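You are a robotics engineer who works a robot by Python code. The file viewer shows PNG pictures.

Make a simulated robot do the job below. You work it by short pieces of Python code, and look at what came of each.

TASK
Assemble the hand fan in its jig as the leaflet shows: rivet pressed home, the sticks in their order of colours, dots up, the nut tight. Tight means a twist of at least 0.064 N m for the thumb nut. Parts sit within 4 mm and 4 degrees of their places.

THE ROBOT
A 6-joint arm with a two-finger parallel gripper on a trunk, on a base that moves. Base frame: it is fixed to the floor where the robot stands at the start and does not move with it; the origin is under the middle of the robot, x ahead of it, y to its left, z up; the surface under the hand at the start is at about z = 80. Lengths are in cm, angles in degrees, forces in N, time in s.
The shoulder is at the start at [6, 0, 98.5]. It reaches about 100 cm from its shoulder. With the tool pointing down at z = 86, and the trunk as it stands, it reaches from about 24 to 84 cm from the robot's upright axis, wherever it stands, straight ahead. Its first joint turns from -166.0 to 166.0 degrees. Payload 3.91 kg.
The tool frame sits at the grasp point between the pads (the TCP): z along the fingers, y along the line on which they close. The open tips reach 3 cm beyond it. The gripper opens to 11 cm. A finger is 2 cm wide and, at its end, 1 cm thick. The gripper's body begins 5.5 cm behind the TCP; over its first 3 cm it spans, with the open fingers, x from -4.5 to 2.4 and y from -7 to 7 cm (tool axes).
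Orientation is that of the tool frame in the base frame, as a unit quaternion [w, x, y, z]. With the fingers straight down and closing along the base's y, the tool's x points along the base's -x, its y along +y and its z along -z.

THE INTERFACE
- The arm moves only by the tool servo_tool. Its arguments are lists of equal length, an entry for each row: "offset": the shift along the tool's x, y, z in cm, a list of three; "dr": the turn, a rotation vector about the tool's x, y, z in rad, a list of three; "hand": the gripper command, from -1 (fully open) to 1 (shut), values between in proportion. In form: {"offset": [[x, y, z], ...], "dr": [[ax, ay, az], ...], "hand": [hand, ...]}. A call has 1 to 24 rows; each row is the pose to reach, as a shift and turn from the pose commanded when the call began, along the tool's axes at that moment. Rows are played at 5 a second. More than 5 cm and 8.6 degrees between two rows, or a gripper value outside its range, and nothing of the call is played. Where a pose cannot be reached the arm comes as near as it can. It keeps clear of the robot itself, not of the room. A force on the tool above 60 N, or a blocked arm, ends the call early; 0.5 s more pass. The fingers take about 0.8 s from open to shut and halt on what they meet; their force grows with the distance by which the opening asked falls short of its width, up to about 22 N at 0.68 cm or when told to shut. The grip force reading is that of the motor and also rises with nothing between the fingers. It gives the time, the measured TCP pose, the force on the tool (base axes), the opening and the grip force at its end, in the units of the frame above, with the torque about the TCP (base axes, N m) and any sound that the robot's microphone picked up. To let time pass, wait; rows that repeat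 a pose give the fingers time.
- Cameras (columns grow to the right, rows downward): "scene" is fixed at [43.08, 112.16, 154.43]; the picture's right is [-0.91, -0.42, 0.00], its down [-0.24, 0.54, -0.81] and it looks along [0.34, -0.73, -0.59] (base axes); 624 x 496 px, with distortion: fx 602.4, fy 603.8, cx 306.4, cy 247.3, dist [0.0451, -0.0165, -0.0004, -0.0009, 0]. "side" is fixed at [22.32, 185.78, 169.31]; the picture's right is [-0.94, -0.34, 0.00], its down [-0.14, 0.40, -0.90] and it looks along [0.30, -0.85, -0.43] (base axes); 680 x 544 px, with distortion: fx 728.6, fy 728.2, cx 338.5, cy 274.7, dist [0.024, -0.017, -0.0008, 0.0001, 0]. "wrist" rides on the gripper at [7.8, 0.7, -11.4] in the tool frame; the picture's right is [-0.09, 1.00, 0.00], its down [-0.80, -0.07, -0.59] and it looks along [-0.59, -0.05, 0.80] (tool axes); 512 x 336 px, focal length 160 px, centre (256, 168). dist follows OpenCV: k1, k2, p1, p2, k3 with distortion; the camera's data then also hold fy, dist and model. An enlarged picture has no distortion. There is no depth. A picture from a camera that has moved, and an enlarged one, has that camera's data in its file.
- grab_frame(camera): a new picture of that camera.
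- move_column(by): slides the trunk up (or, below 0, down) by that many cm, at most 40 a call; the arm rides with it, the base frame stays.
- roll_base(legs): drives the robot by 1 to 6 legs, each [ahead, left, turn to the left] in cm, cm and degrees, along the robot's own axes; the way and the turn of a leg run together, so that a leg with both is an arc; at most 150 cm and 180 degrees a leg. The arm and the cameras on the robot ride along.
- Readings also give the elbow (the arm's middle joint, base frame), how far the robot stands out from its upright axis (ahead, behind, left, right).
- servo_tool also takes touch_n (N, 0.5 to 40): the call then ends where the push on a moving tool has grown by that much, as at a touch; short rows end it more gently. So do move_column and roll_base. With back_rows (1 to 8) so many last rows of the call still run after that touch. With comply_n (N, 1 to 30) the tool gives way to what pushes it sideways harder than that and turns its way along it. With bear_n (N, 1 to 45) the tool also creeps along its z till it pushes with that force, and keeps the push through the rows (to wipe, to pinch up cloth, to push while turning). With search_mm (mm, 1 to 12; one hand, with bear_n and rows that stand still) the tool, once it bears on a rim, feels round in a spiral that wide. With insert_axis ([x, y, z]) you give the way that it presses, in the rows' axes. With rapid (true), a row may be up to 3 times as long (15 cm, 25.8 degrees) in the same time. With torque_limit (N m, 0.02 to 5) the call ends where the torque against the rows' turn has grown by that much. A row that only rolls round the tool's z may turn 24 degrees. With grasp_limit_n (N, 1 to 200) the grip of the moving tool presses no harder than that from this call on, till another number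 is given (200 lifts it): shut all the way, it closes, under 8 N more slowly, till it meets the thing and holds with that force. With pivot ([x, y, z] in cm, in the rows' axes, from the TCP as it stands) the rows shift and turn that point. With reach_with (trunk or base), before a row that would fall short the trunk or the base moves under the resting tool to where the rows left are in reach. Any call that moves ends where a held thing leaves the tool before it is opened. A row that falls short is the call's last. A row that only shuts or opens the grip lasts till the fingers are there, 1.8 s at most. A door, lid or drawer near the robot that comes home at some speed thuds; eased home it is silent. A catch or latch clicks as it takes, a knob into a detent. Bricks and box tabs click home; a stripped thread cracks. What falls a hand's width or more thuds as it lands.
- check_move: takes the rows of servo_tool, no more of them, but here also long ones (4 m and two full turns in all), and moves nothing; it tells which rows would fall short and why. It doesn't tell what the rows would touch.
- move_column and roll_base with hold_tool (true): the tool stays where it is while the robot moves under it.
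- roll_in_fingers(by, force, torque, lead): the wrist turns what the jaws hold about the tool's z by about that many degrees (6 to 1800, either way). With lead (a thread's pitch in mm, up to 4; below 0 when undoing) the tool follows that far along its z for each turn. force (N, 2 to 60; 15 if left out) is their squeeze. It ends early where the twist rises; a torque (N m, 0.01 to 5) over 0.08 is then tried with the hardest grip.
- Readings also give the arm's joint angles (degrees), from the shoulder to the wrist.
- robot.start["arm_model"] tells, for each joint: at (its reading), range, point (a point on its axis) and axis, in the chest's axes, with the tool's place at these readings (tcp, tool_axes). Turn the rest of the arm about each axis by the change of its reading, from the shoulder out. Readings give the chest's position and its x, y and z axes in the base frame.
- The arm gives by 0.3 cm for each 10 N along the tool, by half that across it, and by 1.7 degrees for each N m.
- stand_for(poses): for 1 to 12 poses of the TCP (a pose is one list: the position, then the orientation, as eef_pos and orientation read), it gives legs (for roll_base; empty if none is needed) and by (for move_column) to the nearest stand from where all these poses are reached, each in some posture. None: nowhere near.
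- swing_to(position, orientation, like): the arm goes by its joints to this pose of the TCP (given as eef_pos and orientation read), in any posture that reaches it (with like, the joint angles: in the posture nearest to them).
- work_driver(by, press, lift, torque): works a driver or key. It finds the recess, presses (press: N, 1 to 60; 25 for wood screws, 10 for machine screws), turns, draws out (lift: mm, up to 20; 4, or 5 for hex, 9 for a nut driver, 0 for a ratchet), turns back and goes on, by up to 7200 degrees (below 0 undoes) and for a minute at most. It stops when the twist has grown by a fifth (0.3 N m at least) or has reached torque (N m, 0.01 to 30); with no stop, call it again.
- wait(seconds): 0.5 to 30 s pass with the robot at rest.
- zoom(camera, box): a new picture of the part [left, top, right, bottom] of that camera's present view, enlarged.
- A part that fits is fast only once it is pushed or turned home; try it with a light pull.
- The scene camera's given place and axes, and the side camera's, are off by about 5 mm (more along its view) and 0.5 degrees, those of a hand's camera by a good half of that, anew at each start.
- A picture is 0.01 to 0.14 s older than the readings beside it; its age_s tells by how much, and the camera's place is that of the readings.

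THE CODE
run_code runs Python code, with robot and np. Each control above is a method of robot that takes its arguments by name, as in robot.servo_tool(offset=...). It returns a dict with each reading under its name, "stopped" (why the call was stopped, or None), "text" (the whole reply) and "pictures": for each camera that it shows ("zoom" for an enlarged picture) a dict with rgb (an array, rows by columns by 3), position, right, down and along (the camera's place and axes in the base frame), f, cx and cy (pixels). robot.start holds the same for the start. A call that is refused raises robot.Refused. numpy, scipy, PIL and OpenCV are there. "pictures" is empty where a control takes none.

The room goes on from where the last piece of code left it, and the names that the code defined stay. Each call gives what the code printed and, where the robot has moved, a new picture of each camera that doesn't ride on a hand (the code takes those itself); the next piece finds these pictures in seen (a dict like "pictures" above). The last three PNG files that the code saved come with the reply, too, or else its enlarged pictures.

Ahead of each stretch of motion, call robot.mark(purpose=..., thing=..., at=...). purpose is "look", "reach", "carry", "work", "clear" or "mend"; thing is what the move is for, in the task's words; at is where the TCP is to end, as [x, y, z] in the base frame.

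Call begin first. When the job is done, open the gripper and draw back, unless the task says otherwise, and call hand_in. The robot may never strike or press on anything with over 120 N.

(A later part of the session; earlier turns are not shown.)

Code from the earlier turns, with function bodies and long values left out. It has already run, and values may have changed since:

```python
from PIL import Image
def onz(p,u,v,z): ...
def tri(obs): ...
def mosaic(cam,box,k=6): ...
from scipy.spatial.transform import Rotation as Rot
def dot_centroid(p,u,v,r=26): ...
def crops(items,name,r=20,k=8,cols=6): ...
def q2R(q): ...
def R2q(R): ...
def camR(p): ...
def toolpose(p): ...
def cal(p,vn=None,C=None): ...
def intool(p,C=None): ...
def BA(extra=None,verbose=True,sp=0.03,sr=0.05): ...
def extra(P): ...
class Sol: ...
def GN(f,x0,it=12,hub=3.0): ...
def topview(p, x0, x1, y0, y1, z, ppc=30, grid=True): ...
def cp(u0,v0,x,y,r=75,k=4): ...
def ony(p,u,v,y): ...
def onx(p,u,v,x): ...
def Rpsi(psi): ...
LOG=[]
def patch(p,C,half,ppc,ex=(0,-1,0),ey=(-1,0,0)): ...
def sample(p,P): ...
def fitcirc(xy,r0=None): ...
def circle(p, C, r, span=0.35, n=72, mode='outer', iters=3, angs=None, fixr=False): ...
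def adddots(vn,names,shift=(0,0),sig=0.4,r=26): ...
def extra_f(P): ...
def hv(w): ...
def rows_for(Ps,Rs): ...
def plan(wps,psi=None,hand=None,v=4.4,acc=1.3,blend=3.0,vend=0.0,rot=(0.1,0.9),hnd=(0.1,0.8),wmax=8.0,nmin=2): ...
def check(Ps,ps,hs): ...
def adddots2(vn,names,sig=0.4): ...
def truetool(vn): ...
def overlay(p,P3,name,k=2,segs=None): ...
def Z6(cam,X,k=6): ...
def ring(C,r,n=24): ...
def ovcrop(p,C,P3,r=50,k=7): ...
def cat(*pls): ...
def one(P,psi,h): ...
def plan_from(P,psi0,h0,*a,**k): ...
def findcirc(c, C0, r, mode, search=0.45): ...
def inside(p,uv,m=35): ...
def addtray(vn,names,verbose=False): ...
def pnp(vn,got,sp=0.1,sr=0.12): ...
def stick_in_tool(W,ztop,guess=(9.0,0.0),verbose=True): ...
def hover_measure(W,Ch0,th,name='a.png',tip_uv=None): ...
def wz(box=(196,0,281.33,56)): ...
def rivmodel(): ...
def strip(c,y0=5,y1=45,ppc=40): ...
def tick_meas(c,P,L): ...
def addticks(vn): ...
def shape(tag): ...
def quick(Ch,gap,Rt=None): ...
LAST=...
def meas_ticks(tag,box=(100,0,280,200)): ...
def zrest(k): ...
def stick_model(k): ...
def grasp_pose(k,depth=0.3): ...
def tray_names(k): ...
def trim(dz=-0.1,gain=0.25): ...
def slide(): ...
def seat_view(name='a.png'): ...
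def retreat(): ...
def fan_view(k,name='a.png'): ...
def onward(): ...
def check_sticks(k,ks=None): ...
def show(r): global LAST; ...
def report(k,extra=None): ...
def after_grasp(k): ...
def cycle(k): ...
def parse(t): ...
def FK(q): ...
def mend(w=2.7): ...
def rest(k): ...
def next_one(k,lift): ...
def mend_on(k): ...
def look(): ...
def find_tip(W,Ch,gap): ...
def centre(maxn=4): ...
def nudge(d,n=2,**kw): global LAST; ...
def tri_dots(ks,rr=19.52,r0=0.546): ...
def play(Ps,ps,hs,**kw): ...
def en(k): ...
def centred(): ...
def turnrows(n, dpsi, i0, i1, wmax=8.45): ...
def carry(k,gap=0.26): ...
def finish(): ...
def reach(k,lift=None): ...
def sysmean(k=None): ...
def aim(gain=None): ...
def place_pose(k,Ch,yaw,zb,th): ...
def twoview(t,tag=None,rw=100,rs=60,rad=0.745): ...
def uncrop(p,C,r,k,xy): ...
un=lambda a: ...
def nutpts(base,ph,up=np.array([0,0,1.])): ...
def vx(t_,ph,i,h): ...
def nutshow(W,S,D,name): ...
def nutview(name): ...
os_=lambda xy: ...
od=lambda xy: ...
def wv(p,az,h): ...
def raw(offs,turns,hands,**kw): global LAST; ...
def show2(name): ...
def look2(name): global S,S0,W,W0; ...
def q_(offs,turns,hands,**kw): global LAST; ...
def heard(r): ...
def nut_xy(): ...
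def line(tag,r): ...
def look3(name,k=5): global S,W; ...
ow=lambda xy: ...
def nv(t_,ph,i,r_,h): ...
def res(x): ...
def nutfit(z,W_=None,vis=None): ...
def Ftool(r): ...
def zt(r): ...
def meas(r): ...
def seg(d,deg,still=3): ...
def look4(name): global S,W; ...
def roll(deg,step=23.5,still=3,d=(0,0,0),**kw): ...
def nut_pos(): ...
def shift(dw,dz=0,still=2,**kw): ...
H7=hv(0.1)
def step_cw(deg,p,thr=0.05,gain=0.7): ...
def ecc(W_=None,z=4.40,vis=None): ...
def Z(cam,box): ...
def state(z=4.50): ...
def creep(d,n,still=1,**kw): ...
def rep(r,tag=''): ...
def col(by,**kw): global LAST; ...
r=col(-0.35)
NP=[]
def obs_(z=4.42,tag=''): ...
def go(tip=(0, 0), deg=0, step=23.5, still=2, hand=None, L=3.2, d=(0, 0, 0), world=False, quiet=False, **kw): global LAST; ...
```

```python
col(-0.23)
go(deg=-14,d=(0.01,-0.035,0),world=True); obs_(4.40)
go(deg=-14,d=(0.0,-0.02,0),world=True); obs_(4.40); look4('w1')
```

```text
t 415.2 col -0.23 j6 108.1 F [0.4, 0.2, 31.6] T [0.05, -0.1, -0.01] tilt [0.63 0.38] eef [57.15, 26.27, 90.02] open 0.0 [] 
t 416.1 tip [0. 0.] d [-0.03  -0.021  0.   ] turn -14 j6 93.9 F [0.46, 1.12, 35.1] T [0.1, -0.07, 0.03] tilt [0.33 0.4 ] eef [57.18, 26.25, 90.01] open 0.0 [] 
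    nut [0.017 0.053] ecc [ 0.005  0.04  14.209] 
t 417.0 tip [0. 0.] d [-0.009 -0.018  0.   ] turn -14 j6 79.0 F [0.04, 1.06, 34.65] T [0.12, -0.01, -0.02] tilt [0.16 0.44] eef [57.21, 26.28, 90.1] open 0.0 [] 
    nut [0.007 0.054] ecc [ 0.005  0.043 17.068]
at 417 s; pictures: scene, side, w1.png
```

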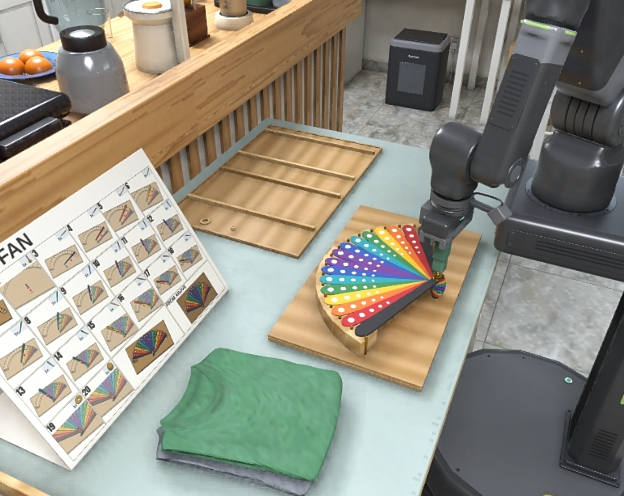

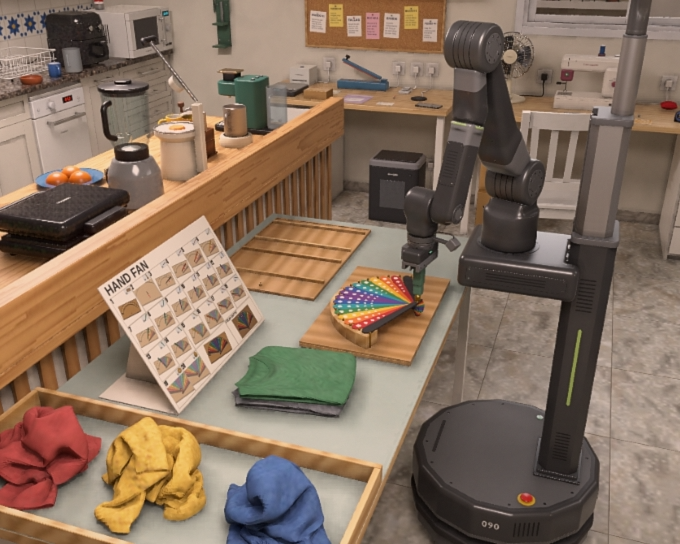

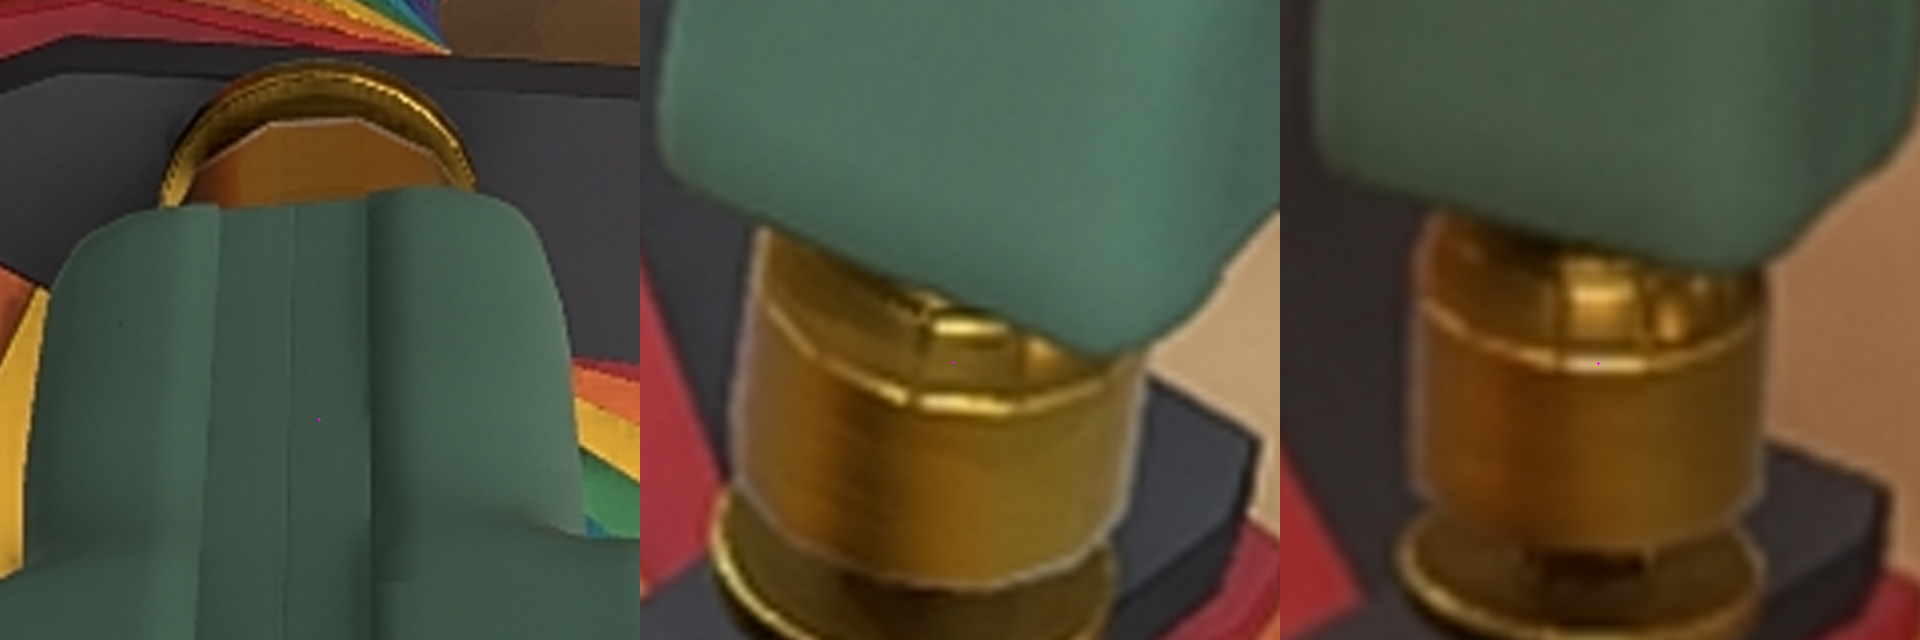

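```python
def clipn(v,m): n=np.linalg.norm(v); return v*min(1,m/max(n,1e-9))
p=NP[-1]['p']
for i in range(10):
    d=clipn(-0.8*(p-[0,0.015]),0.035)
    r=go(deg=-23.5,d=(d[0],d[1],0),world=True,still=1); p,e=obs_(4.40)
    if heard(r) or r['stopped']: break
look4('w1')
```

```text
t 417.9 tip [0. 0.] d [-0.001 -0.031  0.   ] turn -23.5 j6 55.1 F [-1.5, 0.4, 34.6] T [0.09, 0.02, -0.02] tilt [0.16 0.71] eef [57.19, 26.26, 90.1] open 0.0 [] 
    nut [-0.023  0.065] ecc [ 0.005  0.051 16.622] 
t 418.9 tip [0. 0.] d [-0.008 -0.034  0.   ] turn -23.5 j6 31.6 F [-1.3, 0.9, 34.4] T [0.07, 0.04, 0.01] tilt [-0.03  0.47] eef [57.17, 26.28, 90.1] open 0.0 [] 
    nut [-0.073  0.093] ecc [-0.002  0.063 18.53 ] 
t 419.6 tip [0. 0.] d [-0.005 -0.035  0.   ] turn -23.5 j6 8.5 F [-1.2, 1.1, 29.7] T [0.09, 0.08, -0.02] tilt [0.19 0.37] eef [57.17, 26.25, 90.11] open 0.0 [] 
    nut [-0.086  0.054] ecc [ 0.004  0.046 13.835] 
t 420.4 tip [0. 0.] d [-0.004 -0.035  0.   ] turn -23.5 j6 -15.3 F [-1.1, 0.7, 29.9] T [0.01, 0.11, -0.01] tilt [0.28 0.55] eef [57.23, 26.16, 90.16] open 0.0 [] 
    nut [-0.076  0.037] ecc [ 0.027  0.05  16.83 ] 
t 421.3 tip [0. 0.] d [ 0.005 -0.035  0.   ] turn -23.5 j6 -38.4 F [-1.8, -0.1, 31.0] T [0.03, 0.1, 0.0] tilt [0.28 0.37] eef [57.25, 26.12, 90.16] open 0.0 [] 
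    nut [ 0.024 -0.058] ecc [ 0.005  0.05  14.736] 
t 422.5 tip [0. 0.] d [-0.035  0.001  0.   ] turn -23.5 j6 -62.3 F [0.3, -0.1, 33.8] T [-0.02, 0.13, -0.02] tilt [0.1  0.21] eef [57.27, 26.19, 90.1] open 0.0 [] 
    nut [-0.058 -0.064] ecc [ 0.057  0.088 13.843] 
t 423.3 tip [0. 0.] d [-0.009 -0.034  0.   ] turn -23.5 j6 -86.1 F [-0.9, 0.0, 30.4] T [-0.07, 0.08, 0.01] tilt [-0.11  0.5 ] eef [57.25, 26.24, 90.11] open 0.0 [] 
    nut [-0.082 -0.037] ecc [ 0.028  0.053 17.5  ] 
t 424.0 tip [0. 0.] d [ 0.018 -0.03   0.   ] turn -23.5 j6 -108.3 F [0.3, 0.0, 34.7] T [-0.09, 0.04, 0.01] tilt [0.35 0.1 ] eef [57.28, 26.22, 90.11] open 0.0 [] 
    nut [-0.041 -0.116] ecc [-0.006  0.06  19.08 ] 
t 424.9 tip [0. 0.] d [ 0.008 -0.034  0.   ] turn -23.5 j6 -132.0 F [0.5, -1.8, 35.3] T [-0.07, -0.03, -0.01] tilt [0.19 0.26] eef [57.35, 26.17, 90.07] open 0.0 [] 
    nut [ 0.079 -0.128] ecc [-0.013  0.063 16.234] 
t 425.9 tip [0. 0.] d [-0.006 -0.035  0.   ] turn -23.5 j6 -155.8 F [-0.8, -0.9, 34.3] T [-0.11, -0.01, 0.02] tilt [ 0.3  -0.13] eef [57.37, 26.36, 90.13] open 0.0 [] 
    nut [-0.002 -0.101] ecc [-0.013  0.069 11.371]
at 426 s; pictures: scene, side, w1.png
```

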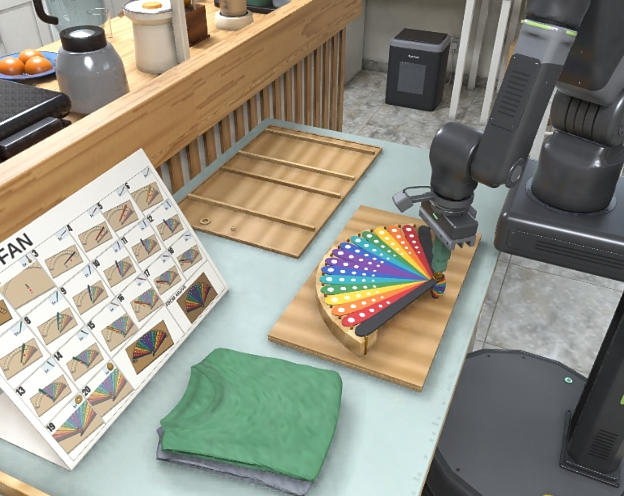

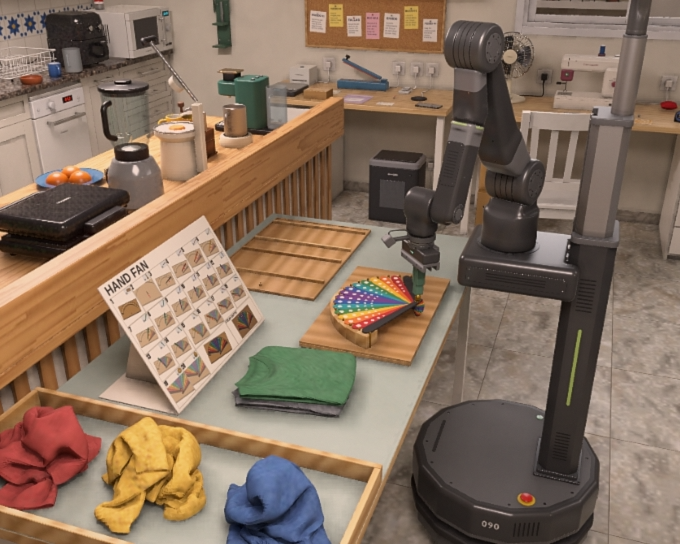

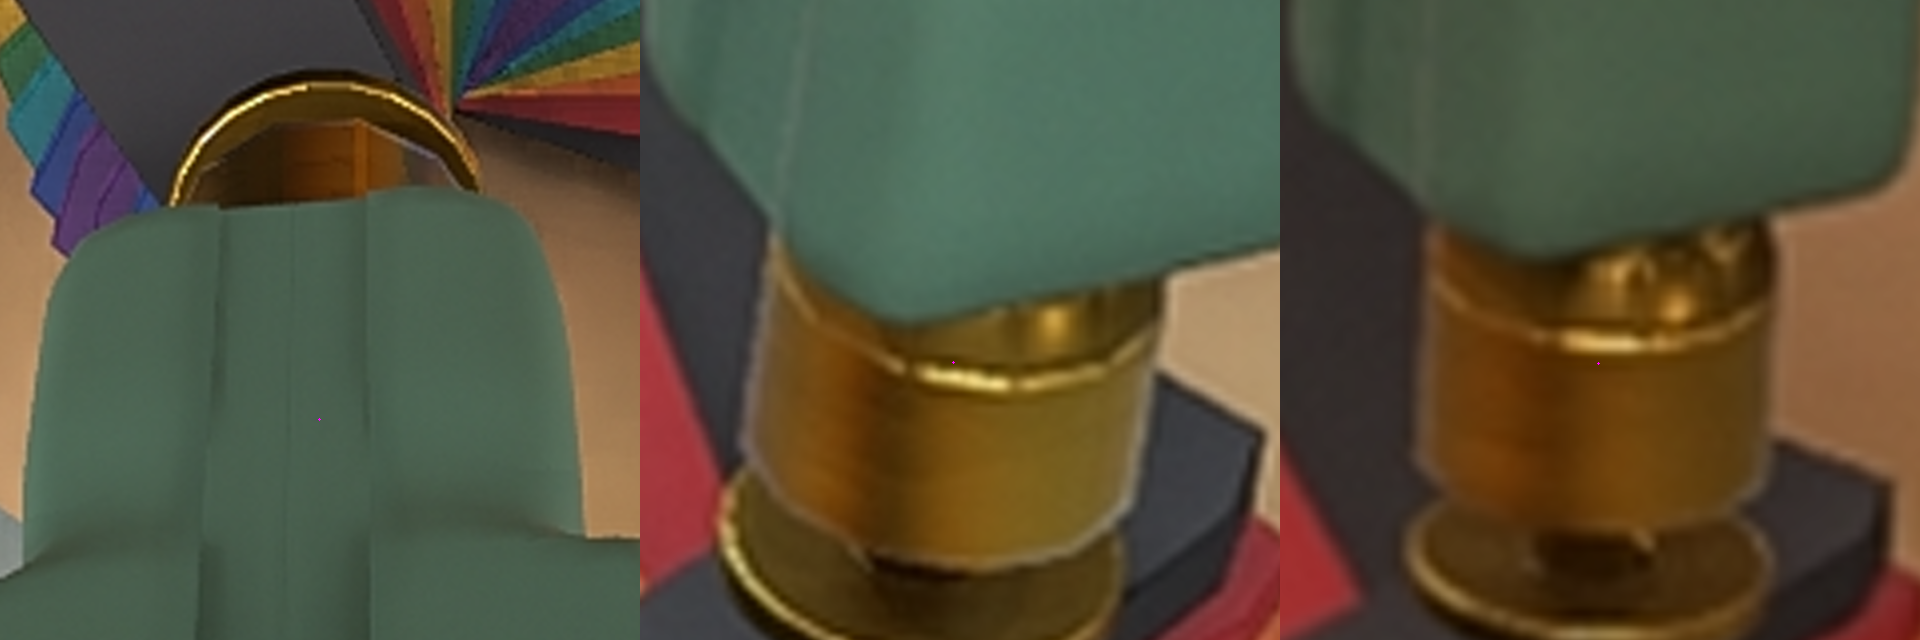

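```python
robot.mark(purpose='mend',thing='rivet (wind the wrist for a brisk backward stroke)',at=[57.22,26.25,90.3])
col(1.3); k0=len(NP); obs_(4.62)
for i in range(3):
    go(deg=108,still=1); obs_(4.62)
look4('w1')
```

```text
t 426.8 col 1.3 j6 -156.3 F [0.2, -0.8, -0.6] T [0.04, 0.01, 0.0] tilt [ 0.04 -0.11] eef [57.31, 26.25, 90.31] open 0.0 [] 
    nut [ 0.011 -0.103] ecc [ 0.035 -0.009 18.57 ] 
t 428.2 tip [0. 0.] d [0. 0. 0.] turn 108 j6 -47.5 F [0.3, 0.5, 0.3] T [0.01, -0.01, 0.02] tilt [0.16 0.04] eef [57.33, 26.29, 90.31] open 0.0 [] 
    nut [ 0.01  -0.103] ecc [ 0.015  0.083 28.743] 
t 429.6 tip [0. 0.] d [0. 0. 0.] turn 108 j6 60.9 F [-0.1, 0.1, 0.2] T [0.02, -0.01, -0.01] tilt [ 0.13 -0.22] eef [57.31, 26.25, 90.36] open 0.0 [] 
    nut [ 0.011 -0.103] ecc [ 0.096  0.087 10.291] 
t 431.0 tip [0. 0.] d [0. 0. 0.] turn 108 j6 169.0 F [0.2, -0.2, -0.2] T [-0.01, -0.01, -0.02] tilt [ 0.32 -0.03] eef [57.41, 26.43, 90.41] open 0.0 [] 
    nut [ 0.011 -0.103] ecc [ 0.    -0.087 22.256]
at 431 s; pictures: scene, side, w1.png
```

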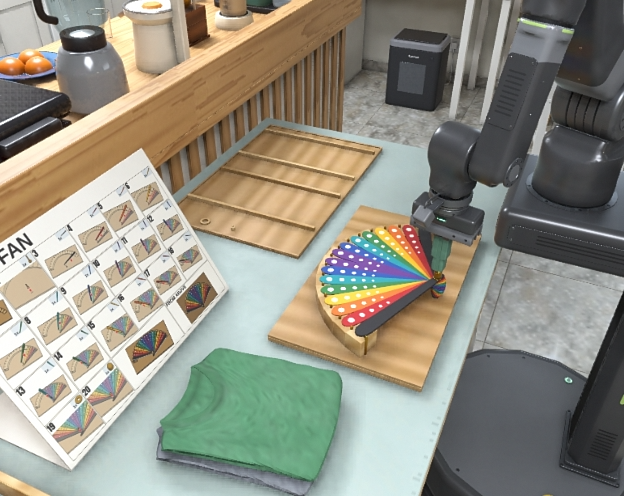

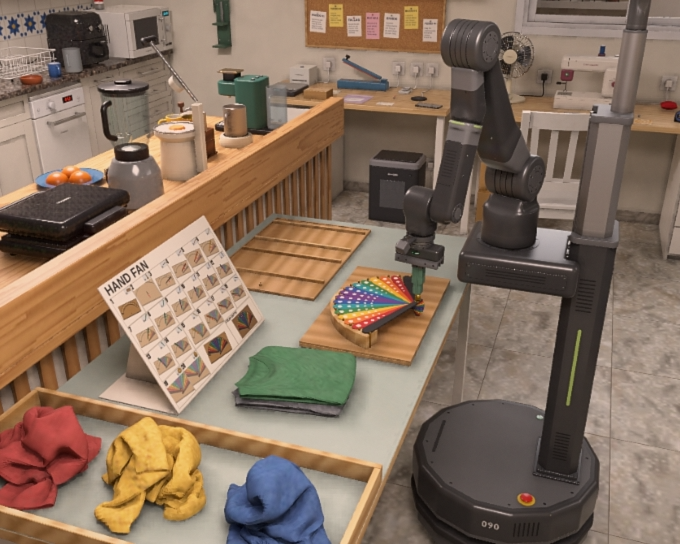

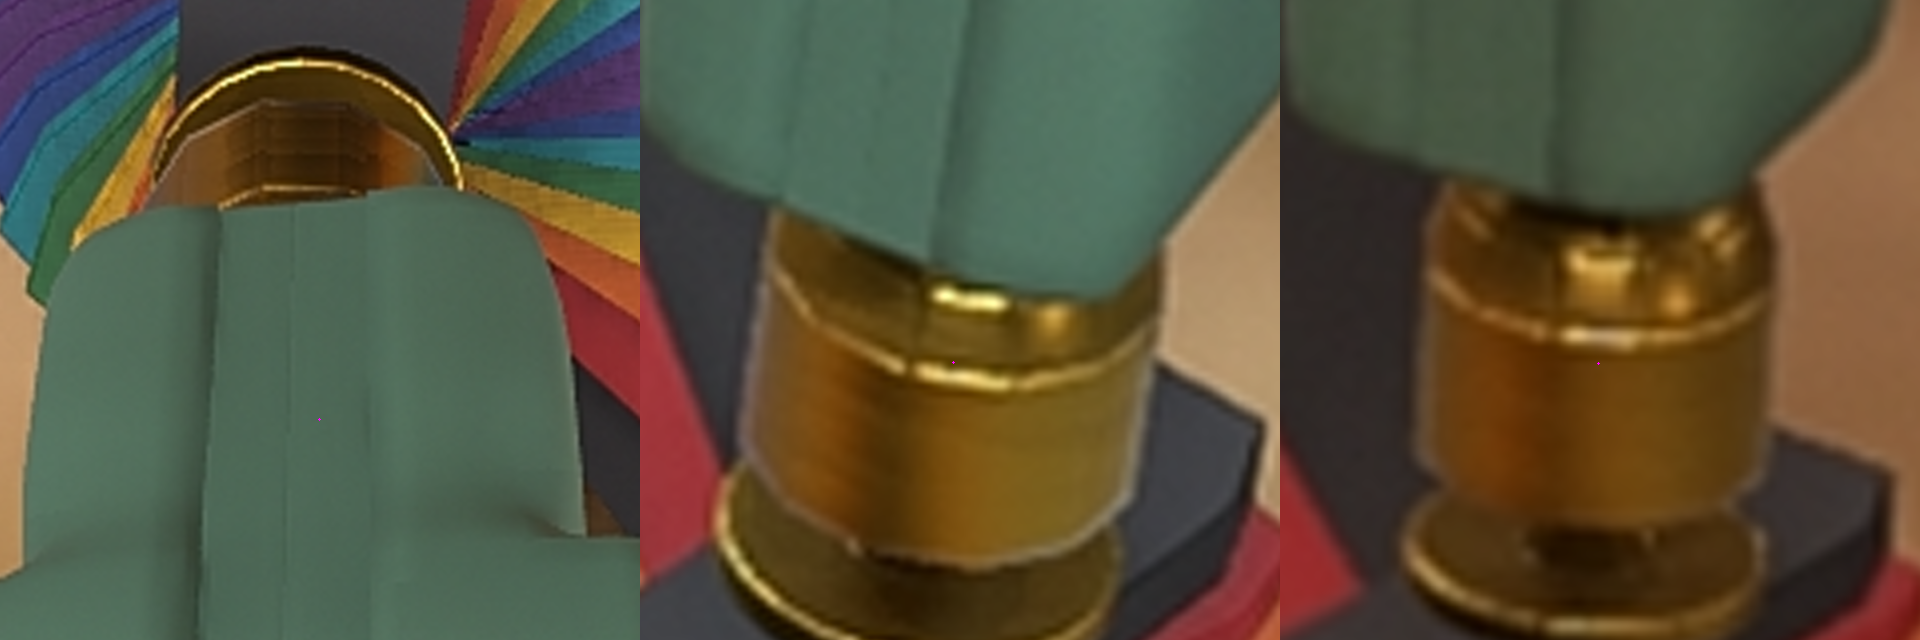

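```python
robot.mark(purpose='mend',thing='rivet (press it home while turning the thumb nut back)',at=[57.22,26.25,90.1])
go(d=(-0.07,0.01,0),world=True,still=1); obs_(4.62)
r=col(-1.12); obs_(4.40)
```

```text
t 431.8 tip [0. 0.] d [-0.003 -0.071  0.   ] turn 0 j6 169.1 F [0.4, 0.3, 0.4] T [-0.01, 0.02, 0.02] tilt [ 0.32 -0.03] eef [57.2, 26.39, 90.38] open 0.0 [] 
    nut [ 0.011 -0.103] ecc [ 0.007  0.02  23.484] 
t 432.5 col -1.12 j6 169.2 F [-0.7, 0.3, 30.5] T [-0.04, -0.05, 0.0] tilt [0.34 0.13] eef [57.13, 26.22, 90.11] open 0.0 [] 
    nut [-0.042  0.006] ecc [ 0.029  0.023 23.266]
at 432 s; pictures: scene, side, 1464_zoom.png, 1466_zoom.png, 1467_zoom.png
```

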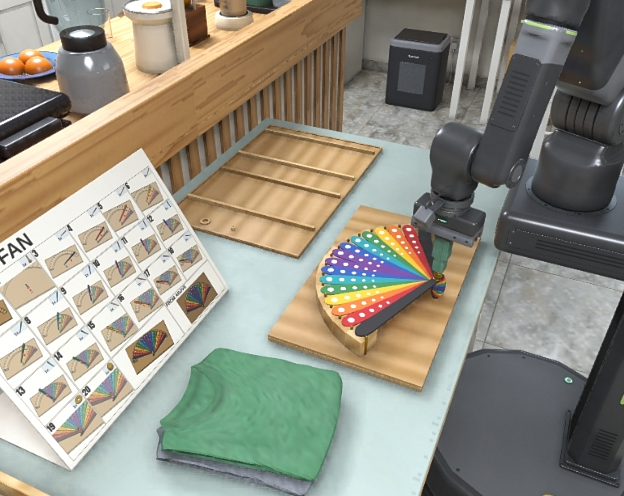

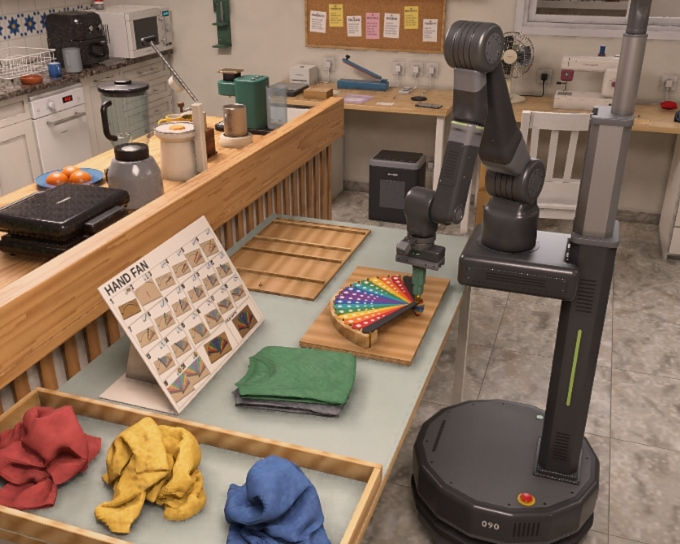

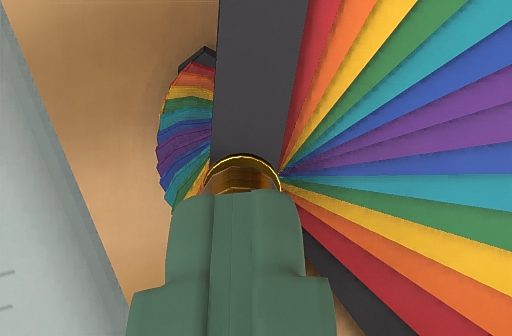

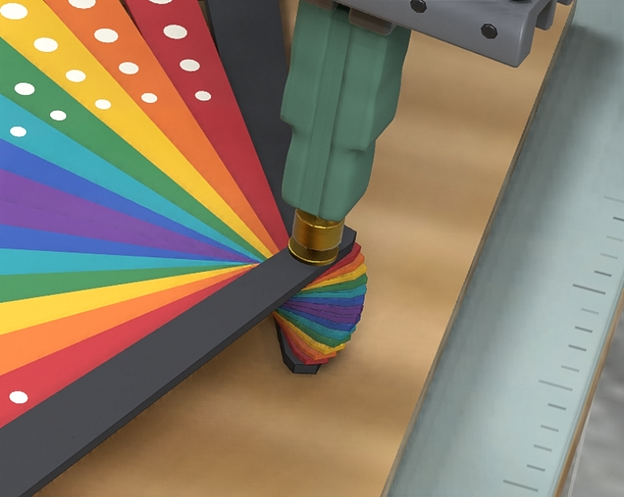

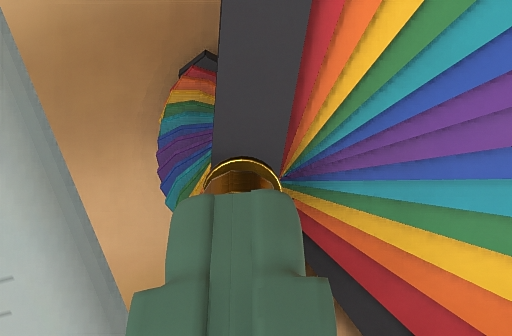

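```python
tn=[-6,-20]+list(range(-43,-310,-23))+[-317,-328,-334]
r=q_([[0,0,0]]*(len(tn)+2),tn+[tn[-1]]*2,[H7]*(len(tn)+2)); rep(r); obs_(4.40); look4('w1')
```

```text
t 436.4  j6 -165.0 F [0.13, -0.26, 28.2] T [-0.03, -0.02, 0.0] tilt [0.31 0.15] eef [57.12, 26.33, 90.18] open 0.0 ['snap'] 
    nut [-0.05  -0.063] ecc [ 0.032  0.027 21.283]
at 436 s; pictures: scene, side, w1.png
```

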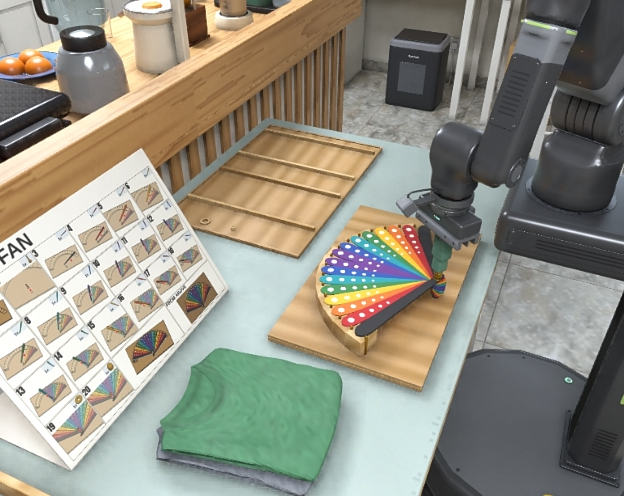

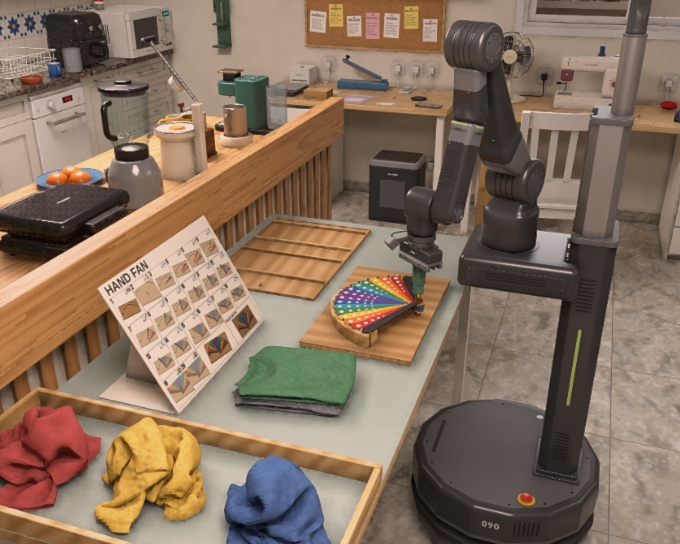

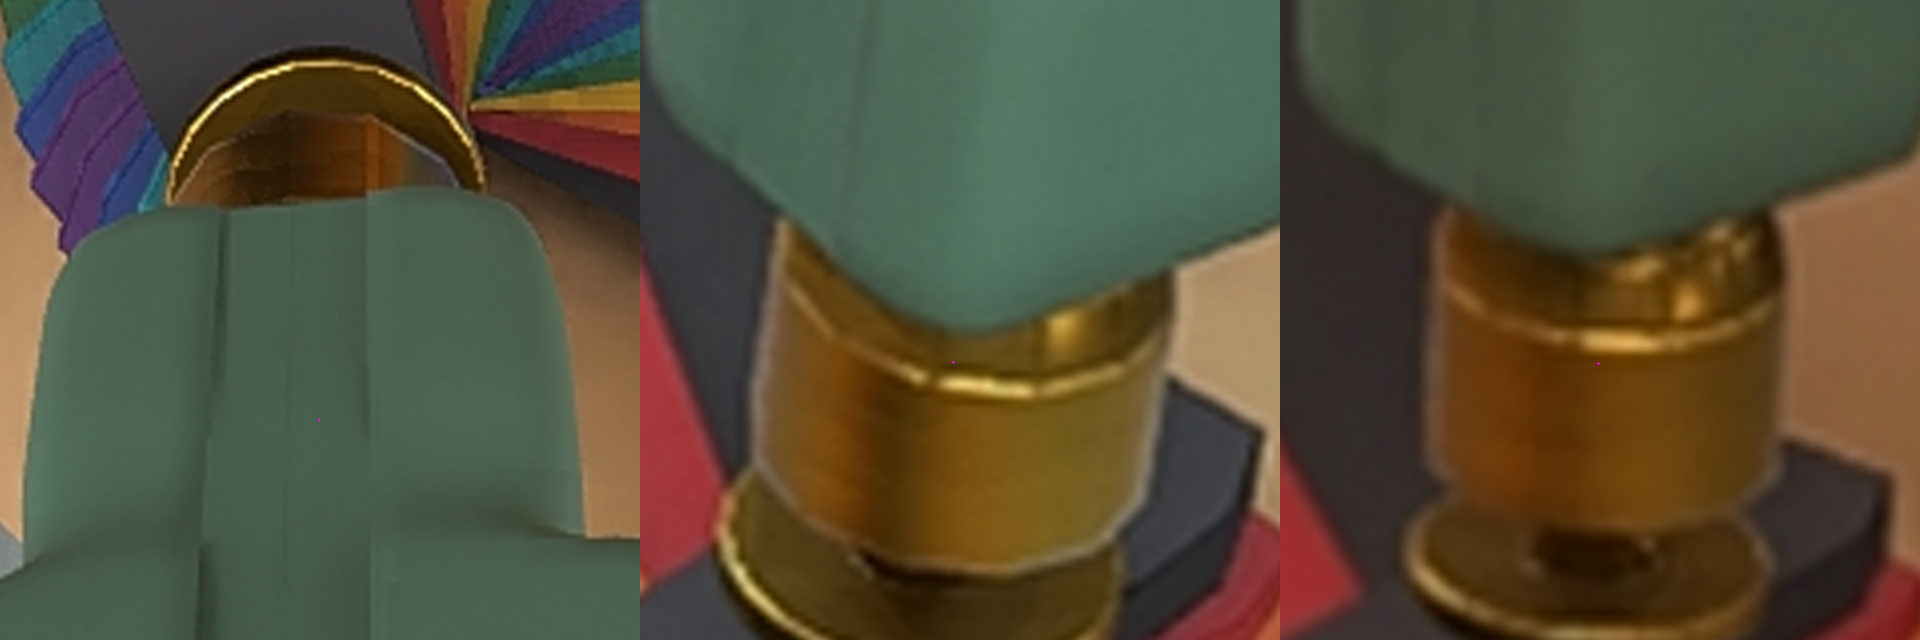

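```python
robot.mark(purpose='work',thing='thumb nut',at=[57.2,26.25,90.05])
for i in range(4):
    r=go(deg=20,still=4); p,e=obs_(4.40)
    F=np.array(r['mean force'])
    if heard(r) or r['stopped'] or np.linalg.norm(F[:2])>1.5: break
look4('w1')
```

```text
t 437.5 tip [0. 0.] d [0. 0. 0.] turn 20 j6 -145.1 F [0.56, -0.85, 27.73] T [-0.02, 0.02, 0.0] tilt [ 0.25 -0.04] eef [57.27, 26.4, 90.09] open 0.0 ['pop'] 
    nut [-0.042  0.015] ecc [ 0.032  0.046 22.334]
at 438 s; pictures: scene, side, w1.png
```

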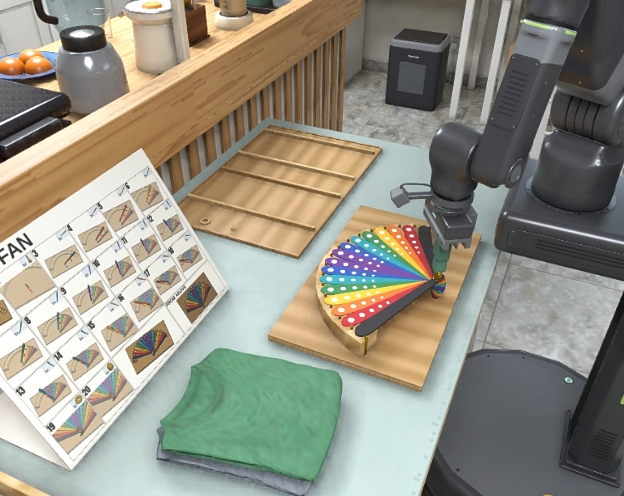

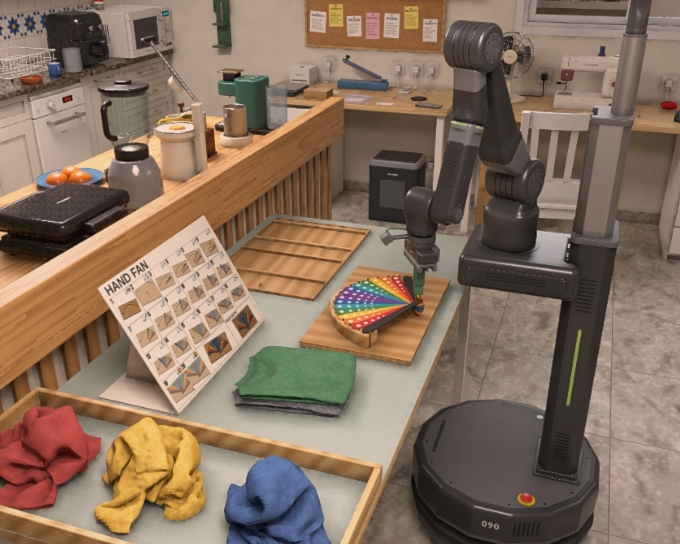

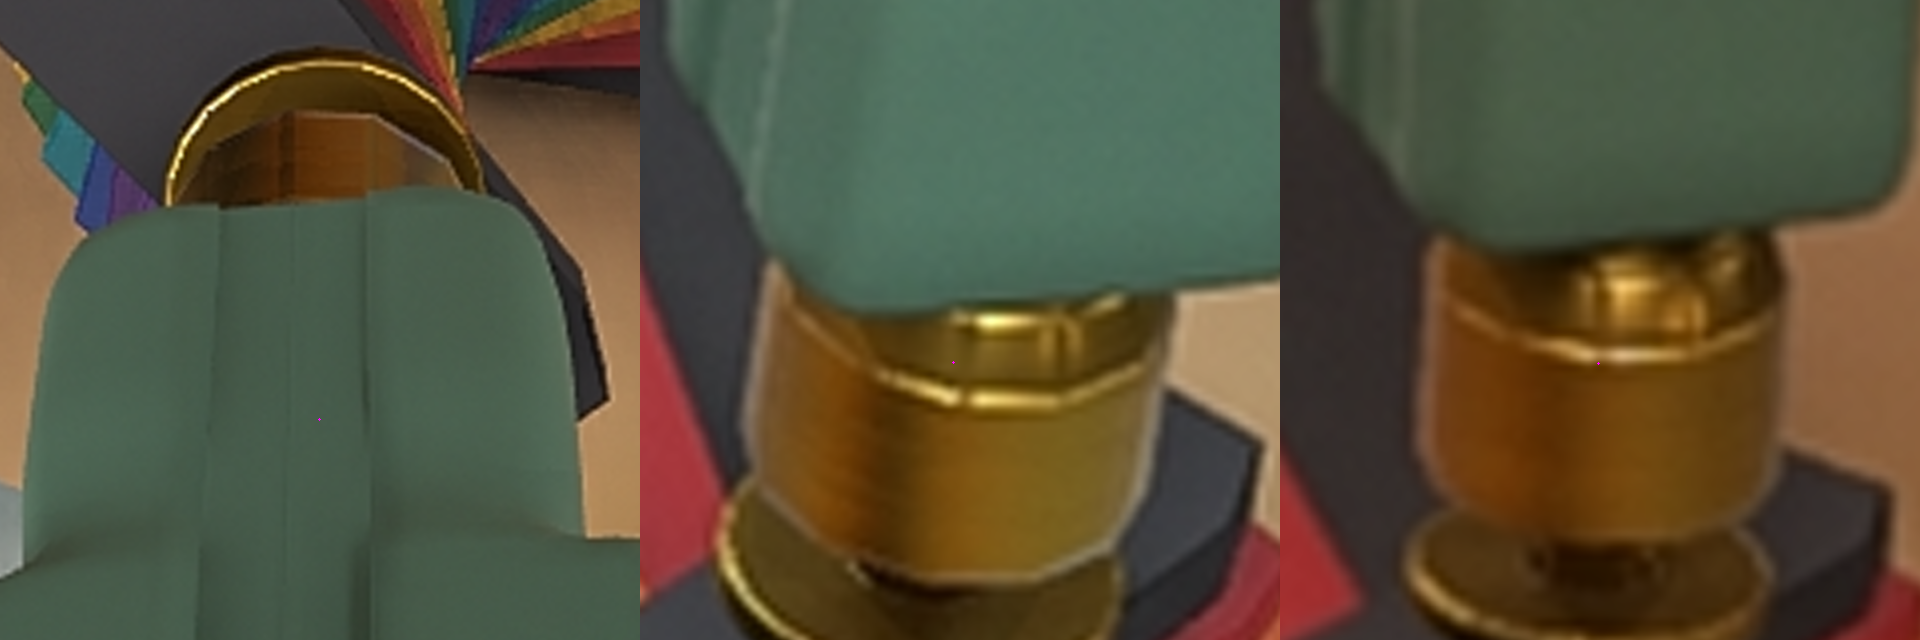

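```python
robot.mark(purpose='mend',thing='rivet',at=[57.2,26.25,90.05])
r=go(deg=-24,step=4,still=3); p,e=obs_(4.40); look4('w1')
```

```text
t 439.4 tip [0. 0.] d [0. 0. 0.] turn -24 j6 -169.5 F [0.16, -0.45, 27.83] T [-0.02, -0.06, -0.01] tilt [0.1  0.05] eef [57.28, 26.43, 90.09] open 0.0 [] 
    nut [-0.019  0.017] ecc [ 0.04   0.029 23.739]
at 439 s; pictures: scene, side, w1.png
```

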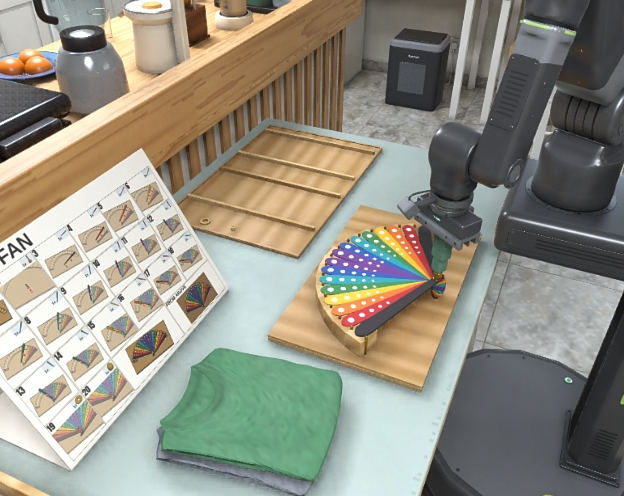

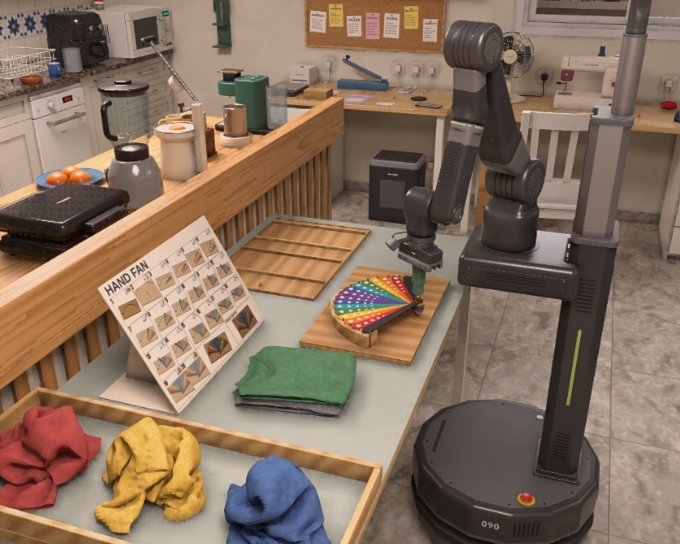

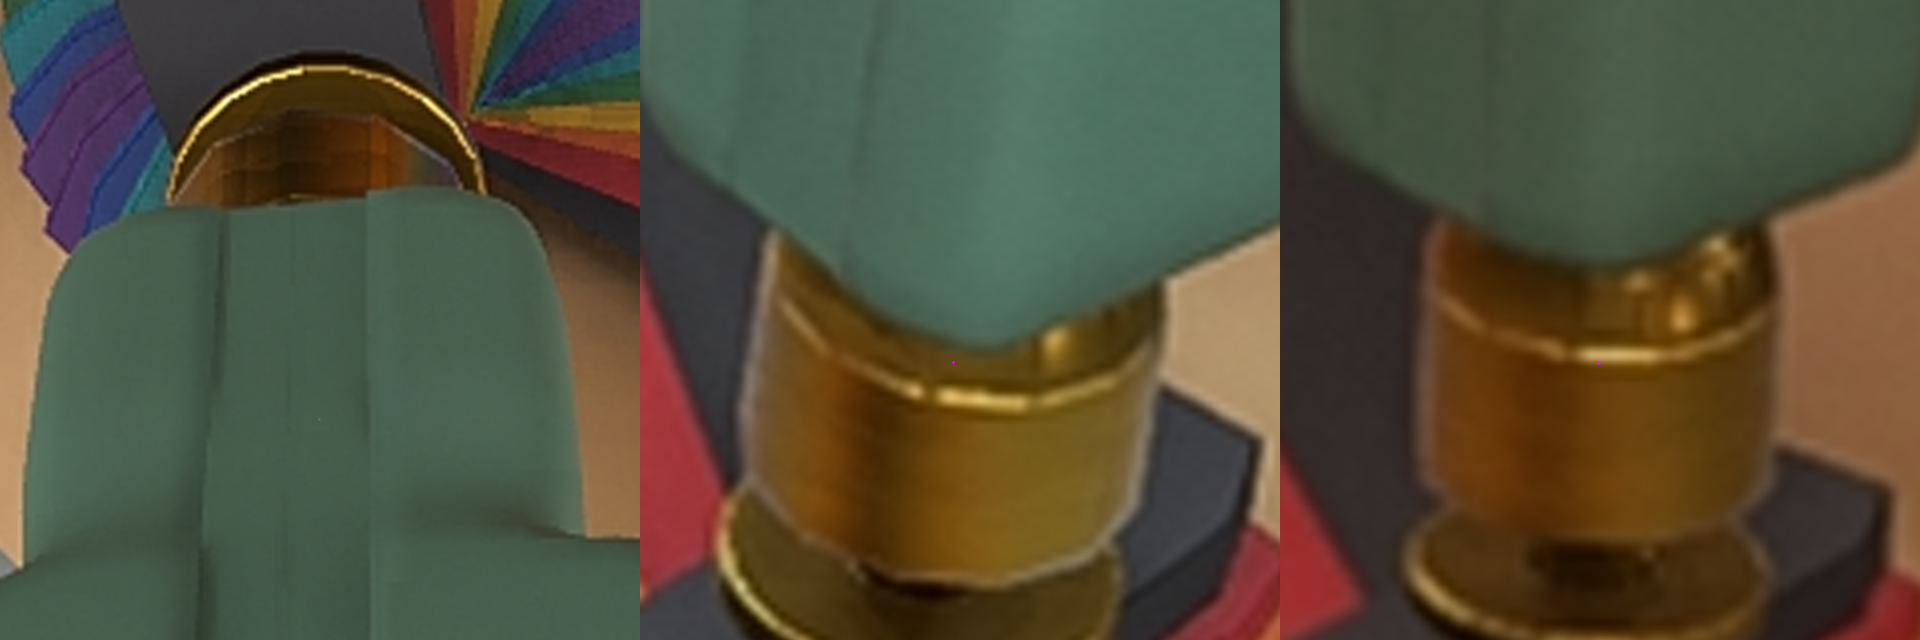

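```python
robot.mark(purpose='mend',thing='rivet (wind the wrist forward round the thumb nut)',at=[57.22,26.25,88.75])
col(1.15); print('nut',nut_pos().round(3))
HO=hv(2.3)
r=q_([[0,0,0]]*2,[0,0],[HO]*2); rep(r)
col(-1.6)
FIT=[]
def fit_(z,tag=''):
    Wf=mosaic('wrist',[215,110,300,166]); v=[]; f=nutfit(z,W_=Wf,vis=v); FIT.append(dict(f=f,z=z,r=LAST,R=q2R(LAST['orientation']),vis=v[0],W=Wf)); print('    fit',f.round(3),tag); return f
fit_(3.05)
go(deg=3,still=1,hand=HO); fit_(3.05)
go(deg=3,still=1,hand=HO); fit_(3.05)
for i in range(6):
    go(deg=55,still=1,hand=HO); fit_(3.05)
Image.fromarray(np.vstack([np.hstack([x['vis'] for x in FIT[a:a+4]]) for a in (1,5)])).save('w2.png')
```

```text
t 440.1 col 1.15 j6 -169.8 F [-0.3, 1.0, -0.1] T [0.02, 0.01, 0.02] tilt [-0.2  -0.11] eef [57.23, 26.47, 90.18] open 0.0 [] 
nut [-0.051 -0.066]
t 440.8  j6 -169.8 F [0.1, -0.11, 0.22] T [0.01, -0.02, -0.01] tilt [-0.2  -0.11] eef [57.25, 26.4, 90.38] open 2.32 [] 
t 441.7 col -1.6 j6 -169.7 F [-0.4, -0.4, 0.4] T [0.0, 0.01, 0.0] tilt [-0.15 -0.21] eef [57.22, 26.22, 88.78] open 2.32 [] 
    fit [ 0.034 -0.007 26.214  0.144] 
t 442.3 tip [0. 0.] d [0. 0. 0.] turn 3 j6 -166.6 F [0.5, -0.4, -0.3] T [0.02, 0.04, 0.02] tilt [0.1  0.05] eef [57.18, 26.18, 88.75] open 2.32 [] 
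    fit [ 0.053  0.009 23.205  0.144] 
t 442.9 tip [0. 0.] d [0. 0. 0.] turn 3 j6 -163.5 F [0.2, 0.2, 0.0] T [0.0, 0.0, -0.02] tilt [0.05 0.15] eef [57.21, 26.4, 88.83] open 2.32 [] 
    fit [ 0.108 -0.032 22.871  0.142] 
t 444.0 tip [0. 0.] d [0. 0. 0.] turn 55 j6 -108.8 F [0.0, 0.2, -0.2] T [0.0, 0.02, -0.01] tilt [-0.12 -0.23] eef [57.24, 26.37, 88.71] open 2.32 [] 
    fit [-0.038 -0.031 26.129  0.14 ] 
t 445.0 tip [0. 0.] d [0. 0. 0.] turn 55 j6 -53.2 F [0.3, 0.6, -0.7] T [0.02, 0.02, 0.04] tilt [0.16 0.04] eef [57.22, 26.33, 88.76] open 2.32 [] 
    fit [-0.028  0.029 28.475  0.15 ] 
t 446.1 tip [0. 0.] d [0. 0. 0.] turn 55 j6 1.2 F [-0.4, 0.6, -0.6] T [0.01, 0.0, -0.02] tilt [0.03 0.16] eef [57.14, 26.26, 88.84] open 2.32 [] 
    fit [-0.014  0.023  2.331  0.14 ] 
t 447.1 tip [0. 0.] d [0. 0. 0.] turn 55 j6 55.8 F [0.1, -0.3, -0.3] T [0.02, 0.0, -0.03] tilt [-0.14  0.22] eef [57.25, 26.32, 88.72] open 2.32 [] 
    fit [ 0.044 -0.036  6.635  0.144] 
t 448.4 tip [0. 0.] d [0. 0. 0.] turn 55 j6 111.2 F [0.3, -0.2, -1.5] T [0.02, -0.03, 0.0] tilt [-0.04 -0.11] eef [57.29, 26.28, 88.68] open 2.32 [] 
    fit [ 0.077 -0.045 17.143  0.143] 
t 449.4 tip [0. 0.] d [0. 0. 0.] turn 55 j6 165.7 F [0.0, 0.0, 0.5] T [-0.02, 0.01, 0.02] tilt [0.1  0.24] eef [57.29, 26.34, 88.67] open 2.32 [] 
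    fit [-0.066 -0.083 19.896  0.141]
at 449 s; pictures: scene, side, w2.png
```

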